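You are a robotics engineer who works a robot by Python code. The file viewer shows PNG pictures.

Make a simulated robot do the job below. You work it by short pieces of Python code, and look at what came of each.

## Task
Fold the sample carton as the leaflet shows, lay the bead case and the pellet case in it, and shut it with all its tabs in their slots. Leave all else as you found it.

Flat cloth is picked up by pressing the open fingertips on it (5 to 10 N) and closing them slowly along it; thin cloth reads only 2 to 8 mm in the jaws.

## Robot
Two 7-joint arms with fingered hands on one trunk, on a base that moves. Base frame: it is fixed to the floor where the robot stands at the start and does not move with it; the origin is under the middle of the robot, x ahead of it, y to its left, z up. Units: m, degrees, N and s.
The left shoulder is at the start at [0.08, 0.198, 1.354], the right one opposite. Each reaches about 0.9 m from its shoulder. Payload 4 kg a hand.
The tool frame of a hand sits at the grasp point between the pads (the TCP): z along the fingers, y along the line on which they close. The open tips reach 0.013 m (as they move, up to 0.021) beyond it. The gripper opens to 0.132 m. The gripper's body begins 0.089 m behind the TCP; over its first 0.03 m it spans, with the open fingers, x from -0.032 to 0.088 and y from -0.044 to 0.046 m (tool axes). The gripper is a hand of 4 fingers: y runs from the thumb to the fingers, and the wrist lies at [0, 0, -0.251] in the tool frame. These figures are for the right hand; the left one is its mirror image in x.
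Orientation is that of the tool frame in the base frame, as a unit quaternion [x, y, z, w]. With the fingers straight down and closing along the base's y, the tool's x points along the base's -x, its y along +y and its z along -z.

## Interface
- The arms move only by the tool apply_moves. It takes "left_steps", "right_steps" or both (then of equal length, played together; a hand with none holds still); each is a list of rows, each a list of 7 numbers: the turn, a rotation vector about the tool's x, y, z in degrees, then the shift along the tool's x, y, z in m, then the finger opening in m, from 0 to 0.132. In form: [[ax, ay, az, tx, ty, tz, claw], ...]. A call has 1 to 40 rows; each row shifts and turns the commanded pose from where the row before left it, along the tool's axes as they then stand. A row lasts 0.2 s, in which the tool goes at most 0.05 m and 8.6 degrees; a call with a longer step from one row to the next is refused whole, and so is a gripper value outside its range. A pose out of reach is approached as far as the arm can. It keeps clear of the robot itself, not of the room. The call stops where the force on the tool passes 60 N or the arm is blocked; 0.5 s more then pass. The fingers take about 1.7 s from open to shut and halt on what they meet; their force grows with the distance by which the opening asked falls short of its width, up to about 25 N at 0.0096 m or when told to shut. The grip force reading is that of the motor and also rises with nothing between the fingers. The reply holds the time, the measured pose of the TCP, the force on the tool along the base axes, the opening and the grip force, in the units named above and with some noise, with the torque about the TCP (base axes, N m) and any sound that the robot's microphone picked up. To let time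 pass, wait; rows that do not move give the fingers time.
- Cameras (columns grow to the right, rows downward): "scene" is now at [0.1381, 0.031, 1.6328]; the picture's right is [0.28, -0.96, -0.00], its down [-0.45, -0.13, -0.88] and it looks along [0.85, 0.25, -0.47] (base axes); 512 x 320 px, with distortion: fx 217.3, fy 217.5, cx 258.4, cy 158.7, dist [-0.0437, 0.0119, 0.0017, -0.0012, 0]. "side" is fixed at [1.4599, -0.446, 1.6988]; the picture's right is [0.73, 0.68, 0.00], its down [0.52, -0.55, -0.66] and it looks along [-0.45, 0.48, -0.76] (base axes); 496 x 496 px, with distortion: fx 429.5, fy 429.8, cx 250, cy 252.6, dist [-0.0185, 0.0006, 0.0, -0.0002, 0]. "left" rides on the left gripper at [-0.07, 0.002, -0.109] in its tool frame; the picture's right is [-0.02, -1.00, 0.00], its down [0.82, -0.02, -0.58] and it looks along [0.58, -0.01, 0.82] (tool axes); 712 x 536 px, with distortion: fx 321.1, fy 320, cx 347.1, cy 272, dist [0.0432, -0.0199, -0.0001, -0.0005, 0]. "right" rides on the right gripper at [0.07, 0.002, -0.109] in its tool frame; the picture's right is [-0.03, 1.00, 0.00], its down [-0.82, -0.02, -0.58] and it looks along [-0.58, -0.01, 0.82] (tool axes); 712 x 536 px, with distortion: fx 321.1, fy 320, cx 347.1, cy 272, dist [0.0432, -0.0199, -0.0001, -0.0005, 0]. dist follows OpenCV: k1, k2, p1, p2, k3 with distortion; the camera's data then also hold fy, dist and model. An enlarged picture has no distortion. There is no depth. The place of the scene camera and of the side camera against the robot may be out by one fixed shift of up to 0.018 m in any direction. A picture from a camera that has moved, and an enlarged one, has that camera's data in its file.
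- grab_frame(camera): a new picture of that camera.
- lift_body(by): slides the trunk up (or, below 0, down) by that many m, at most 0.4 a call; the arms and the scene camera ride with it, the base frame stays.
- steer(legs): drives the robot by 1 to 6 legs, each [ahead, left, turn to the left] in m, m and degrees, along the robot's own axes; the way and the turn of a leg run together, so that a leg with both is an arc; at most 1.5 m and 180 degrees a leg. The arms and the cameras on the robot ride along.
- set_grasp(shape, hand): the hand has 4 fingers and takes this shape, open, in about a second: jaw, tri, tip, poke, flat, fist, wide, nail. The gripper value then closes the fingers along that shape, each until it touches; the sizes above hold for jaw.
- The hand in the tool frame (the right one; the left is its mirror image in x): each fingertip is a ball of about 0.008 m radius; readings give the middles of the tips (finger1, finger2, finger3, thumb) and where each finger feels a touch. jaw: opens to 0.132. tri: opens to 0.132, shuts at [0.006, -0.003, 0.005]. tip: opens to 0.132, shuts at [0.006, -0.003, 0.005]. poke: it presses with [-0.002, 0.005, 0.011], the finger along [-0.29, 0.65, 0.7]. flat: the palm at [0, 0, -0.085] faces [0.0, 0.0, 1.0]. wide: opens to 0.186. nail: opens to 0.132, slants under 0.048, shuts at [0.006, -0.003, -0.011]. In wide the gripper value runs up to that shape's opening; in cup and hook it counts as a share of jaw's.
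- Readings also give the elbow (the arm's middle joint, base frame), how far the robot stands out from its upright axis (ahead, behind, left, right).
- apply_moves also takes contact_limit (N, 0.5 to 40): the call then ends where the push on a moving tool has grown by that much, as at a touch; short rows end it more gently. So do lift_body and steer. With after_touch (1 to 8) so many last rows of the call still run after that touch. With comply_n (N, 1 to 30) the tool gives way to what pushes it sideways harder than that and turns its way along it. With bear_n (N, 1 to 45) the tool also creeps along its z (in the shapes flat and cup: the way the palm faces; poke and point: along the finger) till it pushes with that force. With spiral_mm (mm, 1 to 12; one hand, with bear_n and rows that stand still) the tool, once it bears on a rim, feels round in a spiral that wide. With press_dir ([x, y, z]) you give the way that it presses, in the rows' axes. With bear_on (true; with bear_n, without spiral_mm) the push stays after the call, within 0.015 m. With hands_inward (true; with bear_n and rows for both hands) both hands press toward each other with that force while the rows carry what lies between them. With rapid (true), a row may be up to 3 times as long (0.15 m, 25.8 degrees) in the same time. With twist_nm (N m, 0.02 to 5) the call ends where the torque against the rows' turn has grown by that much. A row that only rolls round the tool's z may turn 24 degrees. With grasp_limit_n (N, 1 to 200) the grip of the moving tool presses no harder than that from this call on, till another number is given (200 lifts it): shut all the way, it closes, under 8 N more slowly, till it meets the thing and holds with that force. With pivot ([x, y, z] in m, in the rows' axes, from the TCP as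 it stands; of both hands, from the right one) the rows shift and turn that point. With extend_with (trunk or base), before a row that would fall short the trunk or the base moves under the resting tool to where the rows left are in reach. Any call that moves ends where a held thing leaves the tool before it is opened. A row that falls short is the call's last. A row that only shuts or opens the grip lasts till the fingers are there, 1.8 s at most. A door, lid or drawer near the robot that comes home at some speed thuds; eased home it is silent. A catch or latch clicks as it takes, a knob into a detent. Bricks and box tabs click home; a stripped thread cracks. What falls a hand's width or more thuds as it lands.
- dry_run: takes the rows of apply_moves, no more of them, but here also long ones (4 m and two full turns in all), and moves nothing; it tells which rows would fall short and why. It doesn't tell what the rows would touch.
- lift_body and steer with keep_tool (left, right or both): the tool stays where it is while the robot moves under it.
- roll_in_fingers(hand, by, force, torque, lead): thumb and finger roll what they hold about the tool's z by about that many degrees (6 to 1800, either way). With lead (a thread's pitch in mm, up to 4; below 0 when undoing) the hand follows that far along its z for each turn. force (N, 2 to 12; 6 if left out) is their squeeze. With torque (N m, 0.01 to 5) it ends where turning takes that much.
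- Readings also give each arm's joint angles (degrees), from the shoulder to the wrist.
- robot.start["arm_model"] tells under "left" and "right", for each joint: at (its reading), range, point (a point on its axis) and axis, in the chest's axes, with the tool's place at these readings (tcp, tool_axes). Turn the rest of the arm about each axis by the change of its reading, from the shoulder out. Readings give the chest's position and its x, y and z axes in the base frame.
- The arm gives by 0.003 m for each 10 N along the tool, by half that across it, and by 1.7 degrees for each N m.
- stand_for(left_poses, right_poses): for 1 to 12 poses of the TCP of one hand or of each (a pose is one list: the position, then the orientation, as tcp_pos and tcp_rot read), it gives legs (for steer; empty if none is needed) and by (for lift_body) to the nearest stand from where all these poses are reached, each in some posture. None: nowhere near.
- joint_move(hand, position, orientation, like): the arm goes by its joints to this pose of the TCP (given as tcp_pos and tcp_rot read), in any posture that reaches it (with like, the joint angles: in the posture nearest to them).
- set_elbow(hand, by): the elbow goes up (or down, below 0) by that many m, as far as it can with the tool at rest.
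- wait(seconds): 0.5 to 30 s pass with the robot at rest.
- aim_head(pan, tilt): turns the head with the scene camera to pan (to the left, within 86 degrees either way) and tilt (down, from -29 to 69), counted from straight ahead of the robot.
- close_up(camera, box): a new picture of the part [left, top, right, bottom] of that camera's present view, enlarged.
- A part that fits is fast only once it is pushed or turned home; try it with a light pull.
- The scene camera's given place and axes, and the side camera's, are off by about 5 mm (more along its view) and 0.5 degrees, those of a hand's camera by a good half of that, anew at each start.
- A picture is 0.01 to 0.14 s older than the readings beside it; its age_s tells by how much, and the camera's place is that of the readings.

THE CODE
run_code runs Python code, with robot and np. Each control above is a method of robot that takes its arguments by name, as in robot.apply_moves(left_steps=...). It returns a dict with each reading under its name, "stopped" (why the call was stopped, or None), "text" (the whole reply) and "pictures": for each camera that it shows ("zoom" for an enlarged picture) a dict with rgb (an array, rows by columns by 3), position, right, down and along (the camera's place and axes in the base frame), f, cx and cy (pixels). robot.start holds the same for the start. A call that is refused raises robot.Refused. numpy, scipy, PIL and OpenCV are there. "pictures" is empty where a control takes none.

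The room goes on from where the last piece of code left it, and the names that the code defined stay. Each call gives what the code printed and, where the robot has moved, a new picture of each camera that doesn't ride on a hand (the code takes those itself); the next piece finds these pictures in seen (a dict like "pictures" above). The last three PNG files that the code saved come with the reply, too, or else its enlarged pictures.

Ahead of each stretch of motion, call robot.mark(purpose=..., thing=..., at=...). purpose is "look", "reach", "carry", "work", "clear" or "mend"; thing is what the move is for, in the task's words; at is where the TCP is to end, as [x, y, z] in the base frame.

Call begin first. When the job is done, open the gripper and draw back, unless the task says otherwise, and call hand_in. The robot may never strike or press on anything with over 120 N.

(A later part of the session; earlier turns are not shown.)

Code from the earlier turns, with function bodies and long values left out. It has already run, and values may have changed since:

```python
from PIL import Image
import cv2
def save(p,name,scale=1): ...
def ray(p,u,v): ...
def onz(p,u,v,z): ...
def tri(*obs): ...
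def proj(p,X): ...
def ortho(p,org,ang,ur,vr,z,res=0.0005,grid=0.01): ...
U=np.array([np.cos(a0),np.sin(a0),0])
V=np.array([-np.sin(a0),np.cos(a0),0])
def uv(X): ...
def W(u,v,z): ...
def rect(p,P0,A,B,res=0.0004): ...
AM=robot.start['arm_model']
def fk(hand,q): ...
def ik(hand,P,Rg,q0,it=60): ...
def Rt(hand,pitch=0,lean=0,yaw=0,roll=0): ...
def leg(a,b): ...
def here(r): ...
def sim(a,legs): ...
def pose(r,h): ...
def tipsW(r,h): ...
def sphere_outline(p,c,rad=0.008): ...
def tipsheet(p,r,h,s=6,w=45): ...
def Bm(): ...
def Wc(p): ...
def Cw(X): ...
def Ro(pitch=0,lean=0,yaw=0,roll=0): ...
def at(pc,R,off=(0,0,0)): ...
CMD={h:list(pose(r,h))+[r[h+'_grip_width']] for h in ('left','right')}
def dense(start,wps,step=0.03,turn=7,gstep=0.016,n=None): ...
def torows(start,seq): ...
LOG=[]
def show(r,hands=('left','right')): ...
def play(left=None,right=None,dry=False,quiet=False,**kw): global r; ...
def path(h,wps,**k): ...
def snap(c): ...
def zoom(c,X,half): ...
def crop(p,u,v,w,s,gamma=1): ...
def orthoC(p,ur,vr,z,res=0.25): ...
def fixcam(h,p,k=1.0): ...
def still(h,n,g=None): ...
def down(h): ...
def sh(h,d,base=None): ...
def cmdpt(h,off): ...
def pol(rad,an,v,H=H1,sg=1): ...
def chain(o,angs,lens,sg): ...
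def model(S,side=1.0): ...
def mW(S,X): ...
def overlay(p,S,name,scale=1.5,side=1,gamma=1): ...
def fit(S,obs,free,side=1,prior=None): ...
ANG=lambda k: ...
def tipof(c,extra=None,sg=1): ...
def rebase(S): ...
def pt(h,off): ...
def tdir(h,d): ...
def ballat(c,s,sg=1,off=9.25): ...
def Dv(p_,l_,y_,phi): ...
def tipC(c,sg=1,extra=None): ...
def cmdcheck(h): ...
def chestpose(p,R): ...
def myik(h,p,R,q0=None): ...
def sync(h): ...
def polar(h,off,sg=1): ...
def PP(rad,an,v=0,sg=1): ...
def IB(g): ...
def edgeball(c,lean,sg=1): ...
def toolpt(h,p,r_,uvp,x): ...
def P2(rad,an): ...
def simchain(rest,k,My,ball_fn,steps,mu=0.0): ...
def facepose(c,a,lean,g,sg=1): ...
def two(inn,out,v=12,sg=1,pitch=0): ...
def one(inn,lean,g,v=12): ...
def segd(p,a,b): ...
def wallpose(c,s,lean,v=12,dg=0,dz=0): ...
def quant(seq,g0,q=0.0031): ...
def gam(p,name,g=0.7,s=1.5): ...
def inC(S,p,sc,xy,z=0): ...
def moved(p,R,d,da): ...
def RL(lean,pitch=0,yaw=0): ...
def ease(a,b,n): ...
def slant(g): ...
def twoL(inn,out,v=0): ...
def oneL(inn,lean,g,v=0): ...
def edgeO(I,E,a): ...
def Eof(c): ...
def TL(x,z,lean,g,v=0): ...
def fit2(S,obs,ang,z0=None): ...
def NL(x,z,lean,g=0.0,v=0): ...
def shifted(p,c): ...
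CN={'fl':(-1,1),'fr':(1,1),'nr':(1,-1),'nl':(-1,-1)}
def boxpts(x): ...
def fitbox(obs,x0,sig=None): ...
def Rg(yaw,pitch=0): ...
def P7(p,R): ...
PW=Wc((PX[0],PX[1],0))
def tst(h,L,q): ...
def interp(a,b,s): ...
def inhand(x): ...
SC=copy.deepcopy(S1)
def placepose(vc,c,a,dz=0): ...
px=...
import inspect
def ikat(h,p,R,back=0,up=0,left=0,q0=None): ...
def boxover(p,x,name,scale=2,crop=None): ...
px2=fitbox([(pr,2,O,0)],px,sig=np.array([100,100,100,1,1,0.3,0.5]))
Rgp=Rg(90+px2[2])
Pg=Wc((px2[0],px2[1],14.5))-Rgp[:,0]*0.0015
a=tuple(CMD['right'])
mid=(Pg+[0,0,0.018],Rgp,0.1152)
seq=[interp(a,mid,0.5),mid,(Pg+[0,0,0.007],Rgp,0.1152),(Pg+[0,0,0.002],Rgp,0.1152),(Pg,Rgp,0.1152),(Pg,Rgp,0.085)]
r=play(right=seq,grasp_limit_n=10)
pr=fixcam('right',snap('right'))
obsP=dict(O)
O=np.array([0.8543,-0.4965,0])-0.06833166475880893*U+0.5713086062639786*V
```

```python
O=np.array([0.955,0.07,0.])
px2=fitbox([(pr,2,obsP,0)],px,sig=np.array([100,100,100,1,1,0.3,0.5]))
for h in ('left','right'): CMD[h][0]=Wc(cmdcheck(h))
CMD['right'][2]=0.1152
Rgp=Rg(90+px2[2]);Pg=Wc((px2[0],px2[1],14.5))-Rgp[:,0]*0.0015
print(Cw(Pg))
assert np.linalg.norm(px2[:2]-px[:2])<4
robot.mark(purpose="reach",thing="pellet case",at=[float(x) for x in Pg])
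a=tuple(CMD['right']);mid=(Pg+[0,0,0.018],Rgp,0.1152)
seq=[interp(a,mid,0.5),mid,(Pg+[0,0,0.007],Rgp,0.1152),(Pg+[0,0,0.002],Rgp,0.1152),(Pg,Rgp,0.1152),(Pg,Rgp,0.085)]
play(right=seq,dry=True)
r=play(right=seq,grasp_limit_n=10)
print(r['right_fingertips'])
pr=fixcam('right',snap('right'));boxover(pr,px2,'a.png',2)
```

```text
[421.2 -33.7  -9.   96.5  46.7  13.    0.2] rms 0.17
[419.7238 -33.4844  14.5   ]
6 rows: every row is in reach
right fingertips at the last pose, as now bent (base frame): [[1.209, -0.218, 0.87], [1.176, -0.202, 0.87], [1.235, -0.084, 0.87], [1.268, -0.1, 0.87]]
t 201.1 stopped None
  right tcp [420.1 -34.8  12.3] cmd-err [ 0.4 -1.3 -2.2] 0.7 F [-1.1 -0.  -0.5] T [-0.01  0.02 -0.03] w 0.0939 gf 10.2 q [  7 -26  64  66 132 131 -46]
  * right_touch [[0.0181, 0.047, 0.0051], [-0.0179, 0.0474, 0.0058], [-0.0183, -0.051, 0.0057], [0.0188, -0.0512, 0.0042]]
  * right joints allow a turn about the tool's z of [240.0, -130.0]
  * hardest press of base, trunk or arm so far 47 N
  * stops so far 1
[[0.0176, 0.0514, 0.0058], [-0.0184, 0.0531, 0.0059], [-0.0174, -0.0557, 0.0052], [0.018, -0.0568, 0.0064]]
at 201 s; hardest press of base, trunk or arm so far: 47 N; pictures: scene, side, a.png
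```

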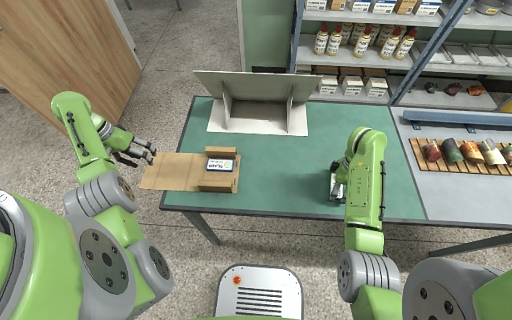

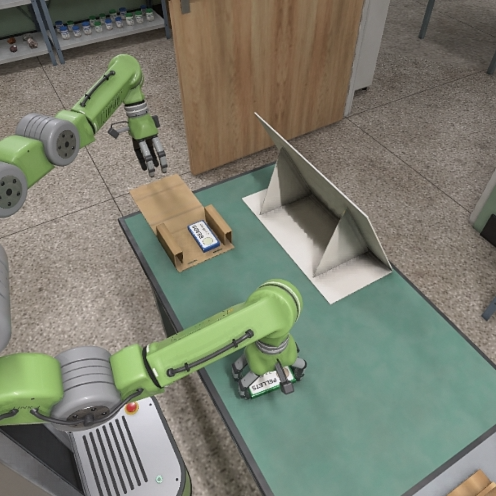

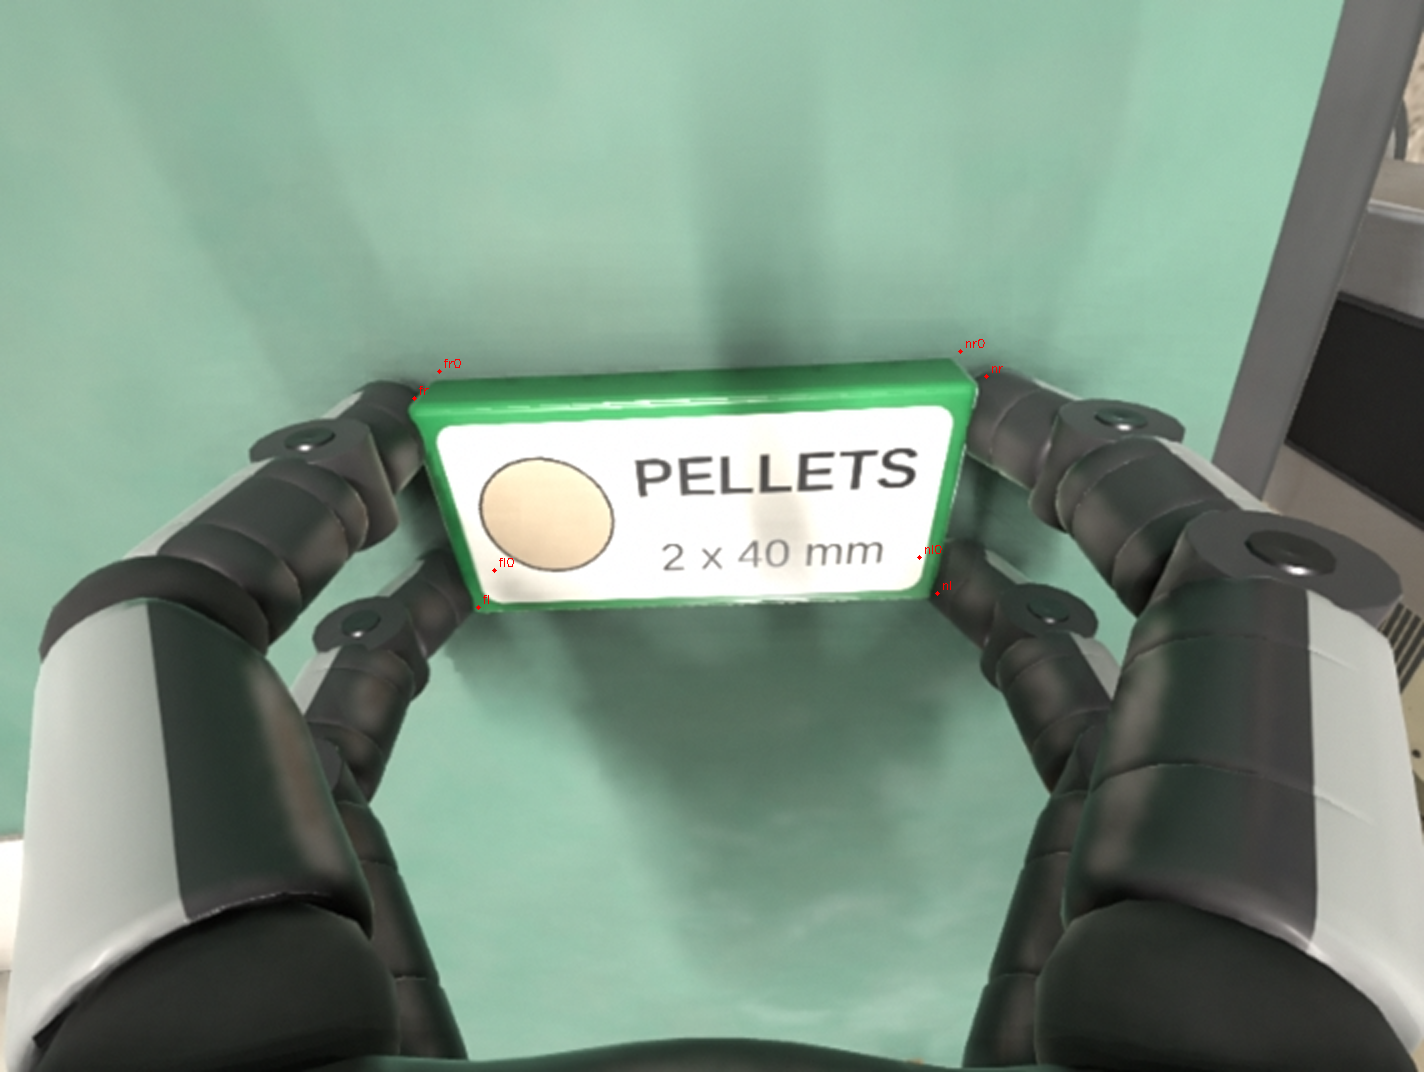

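```python
obsP={'fr':(410,406),'nr':(979,383),'nl':(932,597),'fl':(476,612),'fr0':(434,380),'nr0':(952,359)}
px3=fitbox([(pr,2,obsP,0)],px2,sig=np.array([100,100,100,0.3,0.3,0.3,2]))
cP,aP=inhand(px3);print(cP,aP)
def outL(out,lean,g,v=0):
    R=RL(lean);b=IB(g)*[1,-1,1];p,R=at((-out[0],v,out[1]),R,b);return (p,R,g)
t_=oneL((221,11),22,0.045);print(Cw(t_[0]),Cw(t_[0]+t_[1]@IB(0.045)/1000),Cw(t_[0]+t_[1]@(IB(0.045)*[1,-1,1])/1000))
LP={'L1':oneL((221,11),22,0.045),'L2':oneL((221,11),-20,0.0),'L3':outL((228,-12),25,0.065),'L3b':outL((228,-12),40,0.065),'L4':outL((178,108),30,0.065),
'L5':outL((62,158),20,0.065),'L5b':outL((62,158),45,0.03),'L6':oneL((28,150),35,0.0),'L6b':oneL((28,150),0,0.04),'L7':twoL((-10,64),(69,42))}
t_=one((-5,24),40,0.0,v=0)
RP={'hover':(Wc((0,-27,82)),Rg(0)),'place':(Wc((0,-27,18)),Rg(0)),'hold':t_,'flap':one((70,18),50,0,v=0),'flap2':one((70,18),62,0,v=0)}
for left in (0,0.08,0.15):
  for up in (0.0,0.07):
    print('left',left,'up',up)
    q=r['left_joint angles']
    for k,t_ in LP.items():
        q,e=ikat('left',t_[0],t_[1],0,up,left,q);print('   ',k,q,e)
    q=np.array([-30,0,60,50,120,140,20.])
    for k,t_ in RP.items():
        q,e=ikat('right',t_[0],t_[1],0,up,left,q);print('   ',k,q,e)
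```

```text
[420.1 -32.5  -8.8  96.5  46.7  13.    0.2] rms 0.3
[-0.3417 -2.3049 12.0471] 0.8777860162429719
[-251.1521    0.        4.2104] [-221.    0.   11.] [-277.5582    0.      -11.851 ]
left 0 up 0.0
    L1 [  40   12   50   28   64 -130  -80] 0.0
    L2 [  17  -14   57   59   20 -118  -70] 0.0
    L3 [  36    2   62   25   68 -130  -76] 0.0
    L3b [  42   17   49   14   82 -137  -77] 0.0001
    L4 [  33   -6   90   16   90 -150  -52] 0.0003
    L5 [  14  -23   94   42   94 -161  -21] 0.0148
    L5b [  28  -14   94   20  115 -160  -32] 0.0043
    L6 [  23  -20   91   34  101 -154  -34] 0.0005
    L6b [   6  -25   93   48   66 -155  -28] 0.0006
    L7 [  12  -23   75   52   67 -136  -46] 0.0
    hover [-46  21  38  50 127 139  82] 0.0
    place [-46  27  15  61 134 129  89] 0.0
    hold [-28  23 -11  94 163 105  89] 0.1265
    flap [-14  16 -11 101 163 111  74] 0.197
    flap2 [ -7  14 -11 101 163 112  68] 0.2825
left 0 up 0.07
    L1 [  40   21   26   37   58 -120  -89] 0.0
    L2 [  17   -5   34   67   16 -109  -72] 0.0
    L3 [  36   10   36   39   63 -123  -82] 0.0
    L3b [  42   28   23   23   74 -126  -88] 0.0
    L4 [  33   -6   78   21   79 -138  -65] 0.0001
    L5 [  14  -25   89   43   75 -141  -42] 0.0002
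    L5b [  28  -14   86   20   99 -144  -51] 0.0002
    L6 [  23  -20   84   32   86 -137  -53] 0.0001
    L6b [   6  -26   85   49   52 -137  -43] 0.0001
    L7 [  12  -21   69   46   56 -119  -59] 0.0
    hover [-46  29  11  62 134 128  90] 0.0
    place [-46  36  -5  61 143 112  99] 0.0001
    hold [-28  23 -11  84 163  93  87] 0.1666
    flap [-13  16 -11  90 163 102  70] 0.231
    flap2 [ -6  15 -11  88 163 105  61] 0.3079
left 0.08 up 0.0
    L1 [  33   -4   64   32   65 -129  -73] 0.0
    L2 [   6  -22   67   55   21 -120  -57] 0.0
    L3 [  28  -12   72   31   68 -127  -69] 0.0
    L3b [  34    0   66   18   83 -133  -72] 0.0001
    L4 [  24  -19   90   33   93 -151  -41] 0.0003
    L5 [   2  -25   93   49   89 -156  -14] 0.0006
    L5b [  18  -23   90   40  111 -152  -26] 0.0004
    L6 [  12  -25   87   47   96 -147  -28] 0.0002
    L6b [  -6  -25   93   47   66 -155  -16] 0.0006
    L7 [   0  -23   71   58   66 -134  -35] 0.0
    hover [-39   2  58  50 125 141  74] 0.0
    place [-39   7  37  61 131 133  80] 0.0
    hold [-18  18 -11 101 163 115  77] 0.1133
    flap [ -2  14 -11 102 163 123  60] 0.17
    flap2 [  4  13 -11  99 163 125  53] 0.2447
left 0.08 up 0.07
    L1 [  33    4   41   41   60 -120  -80] 0.0
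    L2 [   6  -13   45   61   16 -112  -60] 0.0
    L3 [  28   -4   48   42   63 -120  -75] 0.0
    L3b [  34    8   43   26   77 -125  -81] 0.0
    L4 [  24  -18   83   31   78 -134  -58] 0.0001
    L5 [   2  -27   87   48   72 -136  -33] 0.0001
    L5b [  18  -23   84   36   97 -137  -46] 0.0001
    L6 [  12  -25   81   44   84 -132  -45] 0.0
    L6b [  -6  -26   84   49   52 -137  -31] 0.0001
    L7 [   0  -22   65   52   55 -117  -48] 0.0
    hover [-39  10  29  66 130 134  79] 0.0
    place [-39  19   7  72 138 121  87] 0.0001
    hold [-18  17 -11  91 163 103  76] 0.1547
    flap [ -2  14 -11  91 163 112  57] 0.2044
    flap2 [  5  15 -11  85 163 117  47] 0.2685
left 0.15 up 0.0
    L1 [  25  -15   69   38   66 -127  -66] 0.0
    L2 [  -4  -24   71   51   23 -123  -45] 0.0
    L3 [  19  -20   74   39   67 -124  -62] 0.0
    L3b [  27  -12   73   25   82 -128  -67] 0.0
    L4 [  15  -25   88   44   91 -147  -34] 0.0002
    L5 [  -8  -22   89   51   83 -149  -10] 0.0003
    L5b [   9  -25   84   52  104 -142  -24] 0.0001
    L6 [   2  -25   82   55   90 -139  -24] 0.0001
    L6b [ -16  -21   92   44   65 -153   -8] 0.0005
    L7 [ -10  -20   68   59   63 -130  -28] 0.0
    hover [-32 -12  69  53 124 142  66] 0.0
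    place [-32  -6  48  63 130 134  71] 0.0
    hold [ -9  15 -11 104 163 124  65] 0.0939
    flap [  7  14 -11 100 163 133  46] 0.1315
    flap2 [ 13  15 -11  93 163 135  39] 0.1953
left 0.15 up 0.07
    L1 [  25   -6   48   46   60 -118  -73] 0.0
    L2 [  -4  -16   51   57   18 -115  -48] 0.0
    L3 [  19  -12   53   46   63 -116  -69] 0.0
    L3b [  27   -4   51   33   77 -121  -75] 0.0
    L4 [  15  -25   82   40   77 -130  -51] 0.0001
    L5 [  -8  -25   84   50   68 -132  -27] 0.0001
    L5b [   9  -26   80   47   92 -129  -42] 0.0
    L6 [   2  -26   77   51   79 -125  -40] 0.0
    L6b [ -16  -22   84   45   51 -136  -22] 0.0001
    L7 [ -10  -20   64   52   53 -114  -40] 0.0
    hover [-32  -3  41  69 129 136  70] 0.0
    place [-32   7  17  77 136 125  78] 0.0
    hold [ -8  14 -11  94 163 111  65] 0.1377
    flap [  8  15 -11  88 163 121  44] 0.1693
    flap2 [ 14  17 -11  79 163 126  34] 0.222
at 201 s; hardest press of base, trunk or arm so far: 47 N; pictures: none, as the robot has not moved
```

```python
print(robot.start['arm_model']['left']['at'],robot.start['arm_model']['left']['axis'])
last=None
for L_ in LOG:
    if 'right_tcp_rot' not in L_: continue
    p,R=pose(L_,'right');z=Bm().T@R[:,2];x=Bm().T@R[:,0]
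    s=(np.round(np.degrees(np.arctan2(-z[0],-z[2]))),np.round(np.degrees(np.arctan2(-z[1],-z[2]))))
    if last is None or abs(s[0]-last[0])+abs(s[1]-last[1])>9:
        print(L_['t'],np.round(Cw(p)),s,np.round(x,1),np.round(L_['right_joint angles']).astype(int),np.round(L_['chest position'],2));last=s
```

```text
[6.86, -44.56, 84.96, 71.62, 58.73, -146.27, 141.86] [[-0.0014, -0.0002, 1.0], [0.1195, -0.9928, 0.0], [0.1195, -0.9928, 0.0], [0.1195, -0.9928, 0.0], [-0.9199, -0.1107, -0.3762], [-0.6829, -0.5349, 0.4976], [-0.0028, -0.0012, 1.0]]
23.4 [275.  89.  50.] (np.float64(-0.0), np.float64(0.0)) [-0. -1.  0.] [-11  11  40  57 128 138  48] [ 0.85 -0.49  1.35]
37.5 [201.  73.  76.] (np.float64(-21.0), np.float64(-0.0)) [-0. -1. -0.] [-29  20  41  43 101 146  53] [ 0.84 -0.49  1.35]
39.9 [261.  98.   5.] (np.float64(4.0), np.float64(1.0)) [ 0.1 -1.   0. ] [-10  18  28  55 140 126  50] [ 0.85 -0.49  1.35]
44.9 [254. 101.  13.] (np.float64(10.0), np.float64(-23.0)) [ 0.  -0.9 -0.4] [-10  -1  28  82 154 102  65] [ 0.85 -0.49  1.35]
47.0 [247. 116.  24.] (np.float64(-7.0), np.float64(-39.0)) [-0.4 -0.7 -0.6] [-22  -4  23  87 136  85 112] [ 0.85 -0.49  1.35]
50.0 [222. 117.  78.] (np.float64(8.0), np.float64(-23.0)) [-0.4 -0.9 -0.3] [-15   4  32  81 144 114  87] [ 0.85 -0.49  1.35]
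53.4 [182. 101.  90.] (np.float64(18.0), np.float64(-6.0)) [-0.  -1.  -0.1] [-13  13  34  67 149 131  60] [ 0.85 -0.49  1.35]
57.0 [251.  96. 110.] (np.float64(22.0), np.float64(1.0)) [ 0. -1. -0.] [ -2  14  40  60 145 146  41] [ 0.85 -0.49  1.35]
59.5 [280.  96.  69.] (np.float64(37.0), np.float64(1.0)) [ 0. -1. -0.] [  8  23  14  69 165 140  38] [ 0.85 -0.49  1.35]
64.2 [242.  95. 104.] (np.float64(24.0), np.float64(1.0)) [ 0. -1. -0.] [ -2  21  23  73 144 150  39] [ 0.85 -0.49  1.35]
67.5 [103.  91. 111.] (np.float64(-2.0), np.float64(-0.0)) [ 0. -1. -0.] [-29  34  22  56 119 147  57] [ 0.84 -0.49  1.35]
74.4 [228. 107. 115.] (np.float64(15.0), np.float64(1.0)) [ 0. -1.  0.] [ -8  22  28  67 133 152  40] [ 0.85 -0.49  1.35]
80.2 [181. 105. 124.] (np.float64(2.0), np.float64(-0.0)) [ 0. -1. -0.] [-20  26  30  59 117 154  43] [ 0.85 -0.49  1.35]
87.4 [180. 105.  62.] (np.float64(-13.0), np.float64(-1.0)) [ 0. -1. -0.] [-26  33  17  54 114 140  56] [ 0.84 -0.49  1.35]
90.3 [235. 106. 105.] (np.float64(12.0), np.float64(0.0)) [ 0. -1. -0.] [ -9  22  27  67 130 151  39] [ 0.85 -0.49  1.35]
92.5 [188. 106.  60.] (np.float64(26.0), np.float64(1.0)) [ 0. -1. -0.] [ -8  25  14  70 159 131  55] [ 0.85 -0.49  1.35]
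95.2 [146. 105.  54.] (np.float64(-4.0), np.float64(-1.0)) [ 0. -1. -0.] [-26  33  14  57 126 133  63] [ 0.84 -0.5   1.35]
112.3 [54. 17. 28.] (np.float64(-1.0), np.float64(-10.0)) [ 0.  -1.  -0.2] [-41  20  11  78 126 129  81] [ 0.84 -0.49  1.35]
170.5 [481. 193.  85.] (np.float64(0.0), np.float64(-0.0)) [-0.9 -0.4 -0. ] [ 11  52   2  48 135 128  97] [ 0.85 -0.49  1.34]
at 201 s; hardest press of base, trunk or arm so far: 47 N; pictures: none, as the robot has not moved
```

```python
rng=np.random.default_rng(0)
def allik(h,p,R,back=0,up=0,left=0,n=14):
    rg=np.array(AM[h]['range']);out=[]
    for i in range(n):
        q0=np.r_[0,0,45,60,rng.uniform(-150,150),rng.choice([-120,120]),rng.uniform(-120,120)]
        q,e=ikat(h,p,R,back,up,left,q0)
        if e<0.002 and not any(np.abs(q[4:]-o[4:]).max()<25 for o in out): out.append(q)
    return out
for left in (0,0.15):
    for k in ('hover','place','hold','flap','flap2'):
        print(left,k,allik('right',RP[k][0],RP[k][1],0,0.07,left))
```

```text
0 hover [array([ -46,   33,    2,   69,   47, -130,    2]), array([-46,  25,  21,  55, 136, 125,  91]), array([ -46,   16,   57,   13,   33, -105,  -11])]
0 place [array([ -46,   22,   35,   27,   31, -100,  -14]), array([-46,  39, -11,  64, 143, 112,  99])]
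0 hold [array([ -29,    0,   61,   12, -158,   70,   81]), array([-29,  11,  17,  61,  61, -85, -44])]
0 flap [array([ -15,   -2,   32,   51, -154,   87,   67]), array([-15,  18, -12,  80,  77, -91, -56])]
0 flap2 [array([-11,   9,  10,  57,  90, -88, -72]), array([ -11,   -1,   40,   28, -138,   84,   50])]
0.15 hover [array([ -32,    6,   23,   82,   56, -143,   -2]), array([-32,  -6,  49,  62, 132, 132,  73])]
0.15 place [array([ -32,   -6,   47,   52,   38, -114,  -21]), array([-32,   1,  29,  68, 138, 121,  80])]
0.15 hold [array([  -9,  -16,   77,   12, -162,   84,   60]), array([  -9,   -2,   25,   68,   72, -103,  -51])]
0.15 flap [array([   6,  -11,   66,   13, -159,   98,   39]), array([   6,   -7,   39,   48,   84, -108,  -68])]
0.15 flap2 [array([  10,   -1,   41,   28, -154,  108,   31]), array([  10,    8,   11,   57,   98, -114,  -71])]
at 201 s; hardest press of base, trunk or arm so far: 47 N; pictures: none, as the robot has not moved
```

```python
def maxlean(P,back,up,left,pitch=0,roll=0):
    q=np.array([-30,10,40,60,125,135,70.]);best=None
    for lean in range(0,61,3):
        R=Ro(pitch,lean,0,roll);q2,e=ikat('right',Wc(P),R,back,up,left,q)
        if e>0.002 or q2[4]>161: break
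        q=q2.astype(float);best=(lean,q2.tolist())
    return best
for up in (0.0,0.07):
  for back in (-0.06,0,0.08):
    for left in (0,0.12,0.24,0.34):
        print(up,back,left,'hold',maxlean((0,0,28),back,up,left),'flap',maxlean((80,0,24),back,up,left))
```

```text
0.0 -0.06 0 hold (24, [-40, 20, -6, 99, 158, 119, 93]) flap (27, [-29, 12, -7, 109, 161, 123, 82])
0.0 -0.06 0.12 hold (27, [-23, 9, -6, 113, 159, 129, 75]) flap (30, [-9, 4, -7, 116, 160, 136, 58])
0.0 -0.06 0.24 hold (33, [0, 3, -6, 117, 160, 142, 47]) flap (45, [20, 1, 3, 102, 160, 156, 20])
0.0 -0.06 0.34 hold (48, [24, -10, 28, 83, 161, 157, 14]) flap (60, [38, -8, 59, 28, 161, 157, -10])
0.0 0 0 hold (24, [-35, 29, -7, 87, 161, 115, 90]) flap (24, [-26, 21, -7, 96, 159, 123, 79])
0.0 0 0.12 hold (27, [-20, 18, -7, 101, 161, 127, 72]) flap (27, [-9, 14, -6, 105, 157, 135, 57])
0.0 0 0.24 hold (30, [-2, 13, -6, 105, 158, 140, 48]) flap (39, [15, 15, -6, 99, 161, 148, 29])
0.0 0 0.34 hold (42, [19, 14, -4, 95, 160, 153, 22]) flap (54, [32, 10, 26, 54, 161, 157, 1])
0.0 0.08 0 hold (18, [-33, 45, -8, 61, 161, 108, 88]) flap (21, [-24, 36, -7, 75, 160, 117, 77])
0.0 0.08 0.12 hold (24, [-18, 32, -7, 82, 161, 121, 71]) flap (24, [-9, 28, -7, 86, 158, 129, 58])
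0.0 0.08 0.24 hold (27, [-3, 27, -7, 87, 159, 133, 51]) flap (30, [8, 28, -7, 84, 159, 138, 38])
0.0 0.08 0.34 hold (33, [12, 29, -7, 83, 160, 140, 33]) flap (36, [22, 34, -7, 72, 159, 144, 20])
0.07 -0.06 0 hold (18, [-42, 21, -7, 86, 159, 107, 98]) flap (18, [-34, 13, -6, 96, 158, 113, 87])
0.07 -0.06 0.12 hold (21, [-27, 8, -7, 102, 160, 116, 81]) flap (21, [-15, 3, -6, 107, 159, 122, 66])
0.07 -0.06 0.24 hold (24, [-6, 2, -7, 109, 160, 126, 56]) flap (30, [12, 3, -7, 105, 161, 134, 35])
0.07 -0.06 0.34 hold (33, [17, 4, -7, 103, 160, 139, 28]) flap (60, [38, 18, -2, 63, 161, 156, -9])
0.07 0 0 hold (15, [-39, 32, -7, 71, 159, 104, 95]) flap (18, [-29, 22, -7, 84, 160, 110, 84])
0.07 0 0.12 hold (18, [-25, 18, -6, 90, 158, 115, 78]) flap (21, [-13, 13, -7, 95, 160, 120, 64])
0.07 0 0.24 hold (24, [-5, 12, -7, 97, 161, 123, 56]) flap (27, [8, 13, -7, 95, 161, 130, 40])
0.07 0 0.34 hold (30, [13, 13, -7, 93, 161, 133, 34]) flap (36, [26, 20, -7, 81, 160, 139, 16])
0.07 0.08 0 hold None flap (12, [-27, 39, -7, 59, 159, 103, 84])
0.07 0.08 0.12 hold (15, [-22, 34, -7, 68, 159, 108, 77]) flap (18, [-12, 28, -7, 75, 161, 113, 65])
0.07 0.08 0.24 hold (18, [-7, 27, -7, 78, 159, 117, 59]) flap (21, [4, 27, -7, 77, 160, 121, 46])
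0.07 0.08 0.34 hold (24, [8, 27, -7, 76, 161, 123, 42]) flap (24, [17, 31, -7, 69, 160, 124, 31])
at 201 s; hardest press of base, trunk or arm so far: 47 N; pictures: none, as the robot has not moved
```

```python
R_=Ro(-22,30);print('wrist dir',np.round(-Bm().T@R_[:,2],2),'x',np.round(Bm().T@R_[:,0],2),'y',np.round(Bm().T@R_[:,1],2))
for up in (0.04,0.07):
    print('up',up)
    for pitch in (0,-10,-20,-30,-40):
        print('  pitch',pitch,'hold',maxlean((0,24,36),0,up,0,pitch),'flap',maxlean((87,0,22),0,up,0,pitch,-90))
    q=r['left_joint angles']
    for k,t_ in LP.items():
        q,e=ikat('left',t_[0],t_[1],0,up,0,q);print('   ',k,q,e)
print(AM['right']['range'])
```

```text
wrist dir [0.46 0.37 0.8 ] x [ 0.19 -0.93  0.32] y [-0.87 -0.    0.5 ]
up 0.04
  pitch 0 hold (18, [-36, 34, -7, 73, 160, 109, 91]) flap (21, [-27, 21, -7, 91, 160, 116, -9])
  pitch -10 hold (15, [-34, 45, -8, 56, 160, 114, 86]) flap (21, [-25, 28, -7, 79, 160, 125, -17])
  pitch -20 hold None flap (21, [-23, 37, -8, 64, 160, 130, -24])
  pitch -30 hold None flap None
  pitch -40 hold None flap None
    L1 [  40   16   36   34   61 -125  -85] 0.0
    L2 [  17   -9   43   65   18 -113  -71] 0.0
    L3 [  36    6   47   34   66 -127  -79] 0.0
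    L3b [  42   22   36   19   77 -131  -83] 0.0
    L4 [  33   -6   85   16   82 -141  -62] 0.0001
    L5 [  14  -24   90   45   83 -150  -33] 0.0003
    L5b [  28  -14   90   21  106 -151  -43] 0.0003
    L6 [  23  -20   87   34   92 -144  -45] 0.0002
    L6b [   6  -26   88   50   58 -145  -37] 0.0002
    L7 [  12  -22   71   50   60 -127  -53] 0.0
up 0.07
  pitch 0 hold (15, [-37, 36, -7, 66, 160, 103, 94]) flap (18, [-29, 21, -7, 85, 160, 110, -7])
  pitch -10 hold None flap (18, [-26, 29, -7, 73, 161, 118, -14])
  pitch -20 hold None flap (15, [-26, 40, -8, 55, 159, 122, -19])
  pitch -30 hold None flap None
  pitch -40 hold None flap None
    L1 [  40   21   26   37   58 -120  -89] 0.0
    L2 [  17   -5   34   67   16 -109  -72] 0.0
    L3 [  36   10   36   39   63 -123  -82] 0.0
    L3b [  42   28   23   23   74 -126  -88] 0.0
    L4 [  33   -6   78   21   79 -138  -65] 0.0001
    L5 [  14  -25   89   43   75 -141  -42] 0.0002
    L5b [  28  -14   86   20   99 -144  -51] 0.0002
    L6 [  23  -20   84   32   86 -137  -53] 0.0001
    L6b [   6  -26   85   49   52 -137  -43] 0.0001
    L7 [  12  -21   69   46   56 -119  -59] 0.0
[[-107.0, 107.0], [-66.0, 124.0], [-26.0, 95.0], [2.0, 147.0], [-164.0, 164.0], [-164.0, 164.0], [-172.0, 172.0]]
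at 201 s; hardest press of base, trunk or arm so far: 47 N; pictures: none, as the robot has not moved
```

```python
for up in (0.0,0.04,0.07):
    print('up',up)
    for pitch in (0,10,20,30,40):
        print('  pitch',pitch,'hold',maxlean((0,24,36),0,up,0,pitch),'flap',maxlean((87,0,22),0,up,0,pitch,-90))
```

```text
up 0.0
  pitch 0 hold (21, [-35, 34, -7, 80, 158, 117, 88]) flap (24, [-26, 21, -7, 97, 159, 124, -12])
  pitch 10 hold (24, [-37, 26, -6, 91, 159, 106, 96]) flap (24, [-29, 14, -6, 105, 159, 112, -3])
  pitch 20 hold (27, [-39, 19, -6, 98, 159, 94, 106]) flap (24, [-32, 8, -6, 110, 158, 100, 6])
  pitch 30 hold (33, [-42, 11, -6, 102, 160, 76, 118]) flap (27, [-36, 1, -5, 113, 159, 83, 18])
  pitch 40 hold (42, [-44, 4, -4, 102, 160, 55, 137]) flap (33, [-39, -6, -4, 113, 158, 62, 34])
up 0.04
  pitch 0 hold (18, [-36, 34, -7, 73, 160, 109, 91]) flap (21, [-27, 21, -7, 91, 160, 116, -9])
  pitch 10 hold (21, [-38, 26, -6, 84, 160, 100, 99]) flap (21, [-30, 14, -6, 99, 160, 105, -1])
  pitch 20 hold (24, [-41, 19, -6, 91, 159, 87, 108]) flap (21, [-34, 7, -6, 104, 158, 93, 9])
  pitch 30 hold (30, [-43, 11, -5, 95, 160, 71, 121]) flap (24, [-37, 1, -5, 107, 158, 77, 21])
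  pitch 40 hold (42, [-44, 4, -4, 95, 161, 46, 140]) flap (33, [-39, -6, -4, 106, 161, 54, 38])
up 0.07
  pitch 0 hold (15, [-37, 36, -7, 66, 160, 103, 94]) flap (18, [-29, 21, -7, 85, 160, 110, -7])
  pitch 10 hold (18, [-39, 27, -6, 78, 159, 95, 101]) flap (18, [-32, 14, -6, 93, 159, 100, 2])
  pitch 20 hold (21, [-42, 19, -5, 85, 158, 83, 110]) flap (21, [-34, 7, -6, 99, 161, 86, 11])
  pitch 30 hold (27, [-44, 12, -5, 89, 158, 67, 123]) flap (24, [-37, 1, -5, 102, 160, 70, 24])
  pitch 40 hold (39, [-45, 4, -3, 88, 159, 43, 143]) flap (30, [-40, -6, -2, 99, 158, 50, 41])
at 201 s; hardest press of base, trunk or arm so far: 47 N; pictures: none, as the robot has not moved
```

```python
import linecache,re
keys=sorted([k for k in linecache.cache if re.fullmatch(r'code\d+',k)],key=lambda k:int(k[4:]))
print(len(keys),keys[-3:])
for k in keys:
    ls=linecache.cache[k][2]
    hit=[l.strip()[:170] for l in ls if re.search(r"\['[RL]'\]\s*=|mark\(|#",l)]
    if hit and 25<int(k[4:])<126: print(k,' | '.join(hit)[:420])
```

```text
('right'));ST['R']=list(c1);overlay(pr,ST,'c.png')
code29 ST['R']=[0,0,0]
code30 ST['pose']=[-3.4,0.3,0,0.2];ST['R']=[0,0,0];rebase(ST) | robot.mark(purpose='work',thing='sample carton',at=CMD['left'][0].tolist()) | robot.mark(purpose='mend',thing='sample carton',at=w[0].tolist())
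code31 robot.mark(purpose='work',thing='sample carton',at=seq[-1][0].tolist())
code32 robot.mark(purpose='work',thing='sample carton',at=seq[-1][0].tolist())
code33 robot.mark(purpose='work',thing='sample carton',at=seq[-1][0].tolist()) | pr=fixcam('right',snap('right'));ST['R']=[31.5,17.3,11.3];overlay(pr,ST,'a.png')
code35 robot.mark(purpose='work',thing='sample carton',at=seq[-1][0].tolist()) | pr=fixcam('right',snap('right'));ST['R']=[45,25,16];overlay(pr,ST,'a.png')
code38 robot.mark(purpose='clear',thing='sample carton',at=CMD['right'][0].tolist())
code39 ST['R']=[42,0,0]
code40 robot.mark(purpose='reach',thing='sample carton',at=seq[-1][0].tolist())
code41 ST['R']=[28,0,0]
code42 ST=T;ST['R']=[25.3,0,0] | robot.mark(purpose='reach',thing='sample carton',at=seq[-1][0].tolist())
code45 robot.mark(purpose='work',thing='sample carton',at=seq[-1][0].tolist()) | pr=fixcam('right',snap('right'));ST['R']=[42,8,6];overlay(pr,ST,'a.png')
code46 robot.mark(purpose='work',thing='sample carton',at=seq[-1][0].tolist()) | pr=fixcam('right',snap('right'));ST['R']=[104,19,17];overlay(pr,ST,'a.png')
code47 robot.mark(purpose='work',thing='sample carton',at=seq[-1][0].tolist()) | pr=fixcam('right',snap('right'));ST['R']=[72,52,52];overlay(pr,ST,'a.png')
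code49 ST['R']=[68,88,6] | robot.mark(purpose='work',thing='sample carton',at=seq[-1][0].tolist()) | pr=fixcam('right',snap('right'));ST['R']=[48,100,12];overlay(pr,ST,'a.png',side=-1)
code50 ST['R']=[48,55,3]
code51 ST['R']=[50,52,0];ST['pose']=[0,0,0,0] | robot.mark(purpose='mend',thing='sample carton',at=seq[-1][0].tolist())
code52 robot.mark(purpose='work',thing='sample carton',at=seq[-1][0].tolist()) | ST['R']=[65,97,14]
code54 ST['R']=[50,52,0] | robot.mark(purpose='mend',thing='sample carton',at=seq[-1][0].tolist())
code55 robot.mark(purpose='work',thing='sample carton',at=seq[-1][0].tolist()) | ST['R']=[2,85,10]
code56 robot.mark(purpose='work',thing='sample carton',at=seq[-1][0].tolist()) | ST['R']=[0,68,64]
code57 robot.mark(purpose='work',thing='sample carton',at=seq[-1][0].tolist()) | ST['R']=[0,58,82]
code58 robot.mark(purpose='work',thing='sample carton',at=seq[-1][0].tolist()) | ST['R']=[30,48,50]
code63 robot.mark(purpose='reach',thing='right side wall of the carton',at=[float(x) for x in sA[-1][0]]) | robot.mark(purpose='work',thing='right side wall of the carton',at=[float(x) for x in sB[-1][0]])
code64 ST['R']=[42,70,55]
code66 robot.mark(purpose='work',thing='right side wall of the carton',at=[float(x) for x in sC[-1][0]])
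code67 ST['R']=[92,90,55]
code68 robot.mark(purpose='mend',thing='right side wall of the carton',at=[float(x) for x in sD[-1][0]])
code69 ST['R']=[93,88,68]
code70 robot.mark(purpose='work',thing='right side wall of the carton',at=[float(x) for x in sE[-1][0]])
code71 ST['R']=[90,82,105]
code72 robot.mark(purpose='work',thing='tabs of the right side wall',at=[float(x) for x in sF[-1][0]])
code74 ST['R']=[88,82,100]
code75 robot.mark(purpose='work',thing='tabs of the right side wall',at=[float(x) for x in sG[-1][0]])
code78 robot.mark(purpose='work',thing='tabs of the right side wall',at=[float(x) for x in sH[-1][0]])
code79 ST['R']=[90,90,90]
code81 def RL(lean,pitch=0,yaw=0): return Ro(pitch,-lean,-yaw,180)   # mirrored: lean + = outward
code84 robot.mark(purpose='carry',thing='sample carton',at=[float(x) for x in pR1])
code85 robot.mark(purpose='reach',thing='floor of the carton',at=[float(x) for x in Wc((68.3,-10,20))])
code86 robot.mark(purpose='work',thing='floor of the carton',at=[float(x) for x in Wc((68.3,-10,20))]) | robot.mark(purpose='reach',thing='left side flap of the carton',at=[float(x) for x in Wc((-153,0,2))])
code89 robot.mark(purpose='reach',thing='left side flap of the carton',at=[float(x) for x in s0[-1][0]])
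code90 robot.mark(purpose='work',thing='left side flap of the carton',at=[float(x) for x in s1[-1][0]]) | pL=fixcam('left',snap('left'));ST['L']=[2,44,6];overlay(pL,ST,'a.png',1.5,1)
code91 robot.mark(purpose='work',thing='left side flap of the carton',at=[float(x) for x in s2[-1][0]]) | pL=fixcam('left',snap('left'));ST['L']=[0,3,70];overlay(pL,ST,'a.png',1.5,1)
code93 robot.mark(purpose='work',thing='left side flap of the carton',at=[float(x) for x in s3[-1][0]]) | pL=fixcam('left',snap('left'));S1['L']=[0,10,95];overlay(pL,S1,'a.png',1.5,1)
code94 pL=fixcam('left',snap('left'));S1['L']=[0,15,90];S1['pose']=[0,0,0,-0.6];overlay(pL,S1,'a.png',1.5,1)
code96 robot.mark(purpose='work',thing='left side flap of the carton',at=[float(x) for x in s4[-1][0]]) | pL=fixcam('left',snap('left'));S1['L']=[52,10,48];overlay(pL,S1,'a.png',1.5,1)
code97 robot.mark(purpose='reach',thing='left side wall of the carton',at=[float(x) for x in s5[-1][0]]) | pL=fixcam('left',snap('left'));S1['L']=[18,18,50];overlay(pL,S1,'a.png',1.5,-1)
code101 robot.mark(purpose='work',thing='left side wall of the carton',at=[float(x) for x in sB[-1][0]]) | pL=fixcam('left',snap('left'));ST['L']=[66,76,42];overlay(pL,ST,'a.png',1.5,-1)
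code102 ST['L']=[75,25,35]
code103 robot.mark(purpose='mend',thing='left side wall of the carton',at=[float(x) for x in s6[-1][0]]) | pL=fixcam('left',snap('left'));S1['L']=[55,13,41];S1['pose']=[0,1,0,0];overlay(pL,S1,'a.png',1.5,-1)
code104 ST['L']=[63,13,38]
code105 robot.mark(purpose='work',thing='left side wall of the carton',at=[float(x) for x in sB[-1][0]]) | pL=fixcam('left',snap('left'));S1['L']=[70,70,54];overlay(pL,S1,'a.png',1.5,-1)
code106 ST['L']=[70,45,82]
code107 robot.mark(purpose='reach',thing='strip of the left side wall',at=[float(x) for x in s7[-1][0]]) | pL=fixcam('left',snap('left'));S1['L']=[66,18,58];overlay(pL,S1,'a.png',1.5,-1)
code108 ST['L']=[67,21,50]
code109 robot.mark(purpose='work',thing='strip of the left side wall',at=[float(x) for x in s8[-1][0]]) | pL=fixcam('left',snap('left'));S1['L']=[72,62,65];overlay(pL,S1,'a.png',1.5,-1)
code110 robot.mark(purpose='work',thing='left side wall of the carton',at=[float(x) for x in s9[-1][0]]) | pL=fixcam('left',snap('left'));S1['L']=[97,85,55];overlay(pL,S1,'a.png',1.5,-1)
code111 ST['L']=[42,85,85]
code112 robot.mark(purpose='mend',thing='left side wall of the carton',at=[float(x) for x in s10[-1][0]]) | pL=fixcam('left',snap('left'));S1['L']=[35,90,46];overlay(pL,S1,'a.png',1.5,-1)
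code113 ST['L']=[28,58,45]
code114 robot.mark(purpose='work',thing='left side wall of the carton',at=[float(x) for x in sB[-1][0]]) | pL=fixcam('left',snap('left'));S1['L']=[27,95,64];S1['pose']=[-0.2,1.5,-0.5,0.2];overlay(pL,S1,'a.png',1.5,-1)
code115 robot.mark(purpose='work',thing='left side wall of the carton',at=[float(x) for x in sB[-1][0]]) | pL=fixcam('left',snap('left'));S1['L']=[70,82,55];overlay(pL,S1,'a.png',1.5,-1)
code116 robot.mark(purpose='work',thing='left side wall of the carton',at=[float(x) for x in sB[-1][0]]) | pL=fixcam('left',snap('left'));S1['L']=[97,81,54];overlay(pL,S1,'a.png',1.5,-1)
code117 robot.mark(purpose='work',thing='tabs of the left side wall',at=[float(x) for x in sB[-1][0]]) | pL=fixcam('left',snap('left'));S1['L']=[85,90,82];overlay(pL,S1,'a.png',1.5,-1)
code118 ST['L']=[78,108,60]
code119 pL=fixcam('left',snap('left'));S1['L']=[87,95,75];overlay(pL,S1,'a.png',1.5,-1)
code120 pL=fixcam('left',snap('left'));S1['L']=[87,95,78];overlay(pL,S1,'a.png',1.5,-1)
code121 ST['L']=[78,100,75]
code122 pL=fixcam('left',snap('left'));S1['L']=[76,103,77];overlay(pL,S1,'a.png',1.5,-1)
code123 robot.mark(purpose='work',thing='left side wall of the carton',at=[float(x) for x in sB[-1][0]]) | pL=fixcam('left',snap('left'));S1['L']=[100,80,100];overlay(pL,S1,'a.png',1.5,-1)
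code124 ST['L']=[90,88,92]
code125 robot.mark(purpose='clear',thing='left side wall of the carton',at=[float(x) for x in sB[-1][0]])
at 201 s; hardest press of base, trunk or arm so far: 47 N; pictures: none, as the robot has not moved
```

```python
pc=shifted(snap('scene'),'scene');save(pc,'a.png',2)
for nm,xy in {'door far':(277,160),'door near':(212,292),'leg foot':(437,490)}.items():
    print(nm,np.round(Cw(onz(pc,xy[0]/2,xy[1]/2,0.0))[:2]))
LP={'under':oneL((276,-16),24,0.132),'a':oneL((268,60),24,0.132),'b':oneL((222,128),24,0.132),'c':oneL((100,148),22,0.132),'d':oneL((25,148),15,0.132),'e':oneL((-20,110),10,0.12),'f':twoL((-30,62),(69,42))}
for left,up in ((0.12,0),(0.15,0),(0.12,0.03),(0.15,0.03)):
    print('left',left,'up',up)
    q=r['left_joint angles']
    for k,t_ in LP.items():
        q,e=ikat('left',t_[0],t_[1],0,up,left,q);print('   ',k,np.round(Cw(t_[0])),q,e)
    print('   hold',maxlean((38,24,36),0,up,left,25),'flap',maxlean((87,0,22),0,up,left,0,-90),maxlean((110,0,75),0,up,left,0,-90))
```

```text
door far [-1288.  1556.]
door near [-1262.   656.]
leg foot [-125. -109.]
left 0.12 up 0
    under [-346.   -0.  -42.] [  39   12   39   34   63 -125  -83] 0.0
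    a [-338.   -0.   34.] [  38    4   64   24   70 -135  -74] 0.0
    b [-292.   -0.  102.] [  34   -6   86   18   77 -143  -62] 0.0001
    c [-170.   -0.  125.] [  18  -23   89   41   84 -149  -39] 0.0003
    d [-98.  -0. 134.] [   4  -26   89   50   76 -148  -26] 0.0003
    e [-48.  -0. 103.] [  -7  -25   83   52   64 -140  -25] 0.0001
    f [-20.  -0.  57.] [ -10  -23   74   54   58 -129  -30] 0.0
   hold (24, [-22, 4, -6, 117, 161, 99, 88]) flap (30, [-6, 14, -7, 104, 161, 134, -34]) (36, [0, 15, -5, 108, 159, 149, -44])
left 0.15 up 0
    under [-346.   -0.  -42.] [  36    6   45   35   63 -125  -81] 0.0
    a [-338.   -0.   34.] [  35   -2   69   26   70 -134  -72] 0.0
    b [-292.   -0.  102.] [  30  -12   88   23   78 -143  -58] 0.0002
    c [-170.   -0.  125.] [  14  -25   88   45   83 -147  -35] 0.0002
    d [-98.  -0. 134.] [  -1  -26   88   51   75 -146  -23] 0.0002
    e [-48.  -0. 103.] [ -11  -23   83   51   63 -138  -22] 0.0001
    f [-20.  -0.  57.] [ -14  -21   74   52   57 -127  -27] 0.0
   hold (21, [-19, 3, -5, 118, 158, 102, 83]) flap (30, [-2, 13, -7, 105, 159, 138, -40]) (39, [6, 13, -3, 106, 159, 153, -51])
left 0.12 up 0.03
    under [-346.   -0.  -42.] [  39   17   28   37   60 -120  -87] 0.0
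    a [-338.   -0.   34.] [  38    6   54   31   68 -132  -76] 0.0
    b [-292.   -0.  102.] [  34   -6   80   22   74 -138  -66] 0.0001
    c [-170.   -0.  125.] [  18  -24   88   39   76 -139  -48] 0.0002
    d [-98.  -0. 134.] [   4  -27   86   49   69 -140  -34] 0.0001
    e [-48.  -0. 103.] [  -7  -25   80   51   59 -132  -31] 0.0
    f [-20.  -0.  57.] [ -10  -22   72   52   54 -122  -35] 0.0
   hold (21, [-24, 3, -6, 112, 160, 94, 90]) flap (24, [-10, 14, -6, 101, 158, 129, -31]) (33, [-1, 14, -6, 107, 160, 142, -41])
left 0.15 up 0.03
    under [-346.   -0.  -42.] [  36   10   35   38   61 -120  -84] 0.0
    a [-338.   -0.   34.] [  35    0   59   32   68 -132  -74] 0.0
    b [-292.   -0.  102.] [  30  -12   83   26   74 -138  -63] 0.0001
    c [-170.   -0.  125.] [  14  -26   87   43   75 -138  -44] 0.0001
    d [-98.  -0. 134.] [  -1  -27   86   50   68 -138  -31] 0.0001
    e [-48.  -0. 103.] [ -11  -24   80   50   57 -131  -28] 0.0
    f [-20.  -0.  57.] [ -14  -21   71   50   52 -121  -32] 0.0
   hold (18, [-21, 2, -5, 114, 157, 97, 85]) flap (27, [-4, 13, -7, 101, 160, 131, -37]) (36, [5, 14, -6, 105, 161, 145, -48])
at 201 s; hardest press of base, trunk or arm so far: 47 N; pictures: a.png
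```

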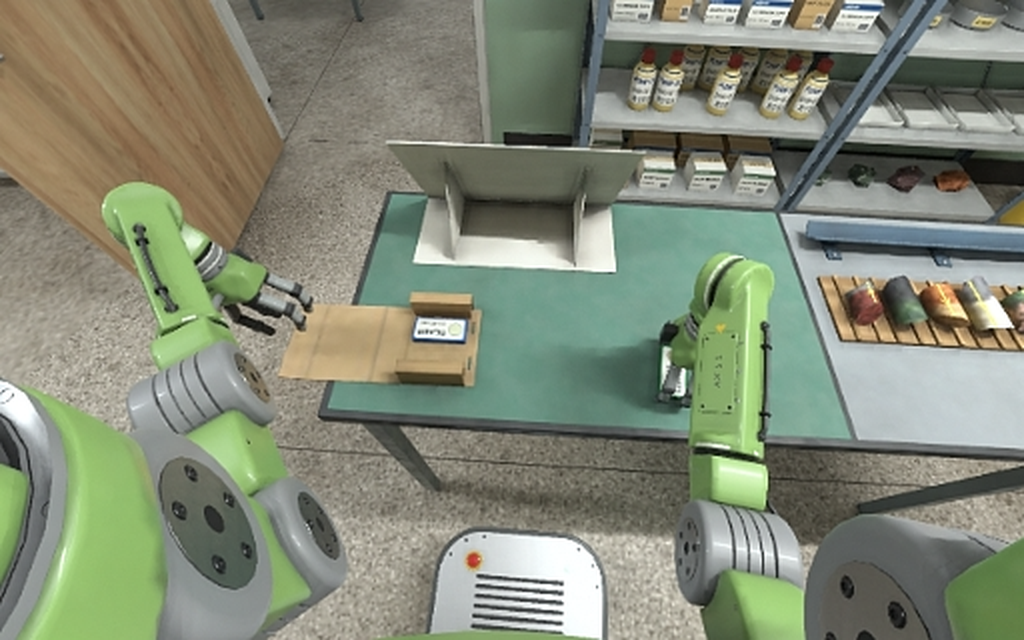

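```python
Pp,Rp=placepose(-25,cP,aP);Ph=Pp.copy();Ph[2]=Wc((0,0,82))[2]
A_=np.array(r['chest axes']);lft=np.array([-np.sin(np.radians(72.4)),np.cos(np.radians(72.4)),0])
P1=Ph-lft*0.12
g=CMD['right'][2];a=tuple(CMD['right'])
w0=(sh('right',(0,0,10)),a[1],g);w1=(sh('right',(-8,0,34)),a[1],g)
w2=interp(w1,(P1,Rp,g),0.14);w2=(np.r_[w2[0][:2],Wc((0,0,66))[2]],w2[1],g)
w3=interp(w1,(P1,Rp,g),0.35);w3=(np.r_[w3[0][:2],Wc((0,0,82))[2]],w3[1],g)
seq=[w0,w1]+dense(w1,[w2,w3,(P1,Rp,g)],step=0.04,turn=7.5)
print(Cw(P1),Cw(Ph))
robot.mark(purpose="carry",thing="pellet case",at=[float(x) for x in Ph])
play(right=seq,dry=True)
r=play(right=seq)
assert r['stopped'] is None and r['right_grip_width']>0.09
r=robot.steer(legs=[[0,0.12,0]]);show(r);print(here(r))
for h in ('left','right'):
    CMD[h][1]=CMD[h][1];CMD[h][0]=Wc(cmdcheck(h))
show(r)
pr=fixcam('right',snap('right'));overlay(pr,SC,'a.png',2,1);save(pr,'b.png',2)
```

```text
[116.8346 -28.6892  82.    ] [ -3.1564 -27.2232  82.    ]
13 rows: every row is in reach
right fingertips at the last pose, as now bent (base frame): [[0.88, -0.056, 0.939], [0.89, -0.022, 0.938], [0.994, -0.055, 0.938], [0.984, -0.089, 0.937]]
t 204.2 stopped None
  right tcp [117.3 -24.4  81. ] cmd-err [ 0.5  4.3 -1. ] 0.8 F [-0.  -0.3  0.1] T [ 0.    0.   -0.02] w 0.0934 gf 9.6 q [-35   2  45  68 114 155  60]
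  * right_touch [[0.0181, 0.0472, 0.0046], [-0.0189, 0.0476, 0.0062], [-0.0184, -0.0516, 0.0052], [0.019, -0.0514, 0.0046]]
  * right joints allow a turn about the tool's z of [120.0, -250.0]
  * hardest press of base, trunk or arm so far 47 N
  * stops so far 1
t 206.1 stopped None
  left tcp [-381.8   -0.4   70.7] cmd-err [-123.4    1.4    0.7] 0.1 F [-0.4  0.4  0.4] T [-0.01  0.02 -0.01] w 0.0551 gf 0.0 q [  40    8   66   23   69 -139  -72]
  right tcp [ -4.  -24.2  80.4] cmd-err [-120.8    4.5   -1.6] 0.7 F [ 0.3 -1.  -0.9] T [ 0.    0.02 -0.03] w 0.0934 gf 9.6 q [-35   2  45  68 114 155  60]
  * right_touch [[0.018, 0.0468, 0.005], [-0.019, 0.0465, 0.0063], [-0.0185, -0.0514, 0.0055], [0.0195, -0.0512, 0.0041]]
  * hardest press of base, trunk or arm so far 47 N
  * stops so far 1
[np.float64(-0.04509272290083629), np.float64(-0.5719071745846421), 89.19999999999999]
t 206.1 stopped None
  left tcp [-381.8   -0.4   70.7] cmd-err [-1.9 -0.3  0.7] 0.1 F [-0.4  0.4  0.4] T [-0.01  0.02 -0.01] w 0.0551 gf 0.0 q [  40    8   66   23   69 -139  -72]
  right tcp [ -4.  -24.2  80.4] cmd-err [-1.4 -1.1 -1.5] 0.7 F [ 0.3 -1.  -0.9] T [ 0.    0.02 -0.03] w 0.0934 gf 9.6 q [-35   2  45  68 114 155  60]
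  * right_touch [[0.018, 0.0468, 0.005], [-0.019, 0.0465, 0.0063], [-0.0185, -0.0514, 0.0055], [0.0195, -0.0512, 0.0041]]
  * hardest press of base, trunk or arm so far 47 N
  * stops so far 1
at 206 s; hardest press of base, trunk or arm so far: 47 N; pictures: scene, side, a.png, b.png
```

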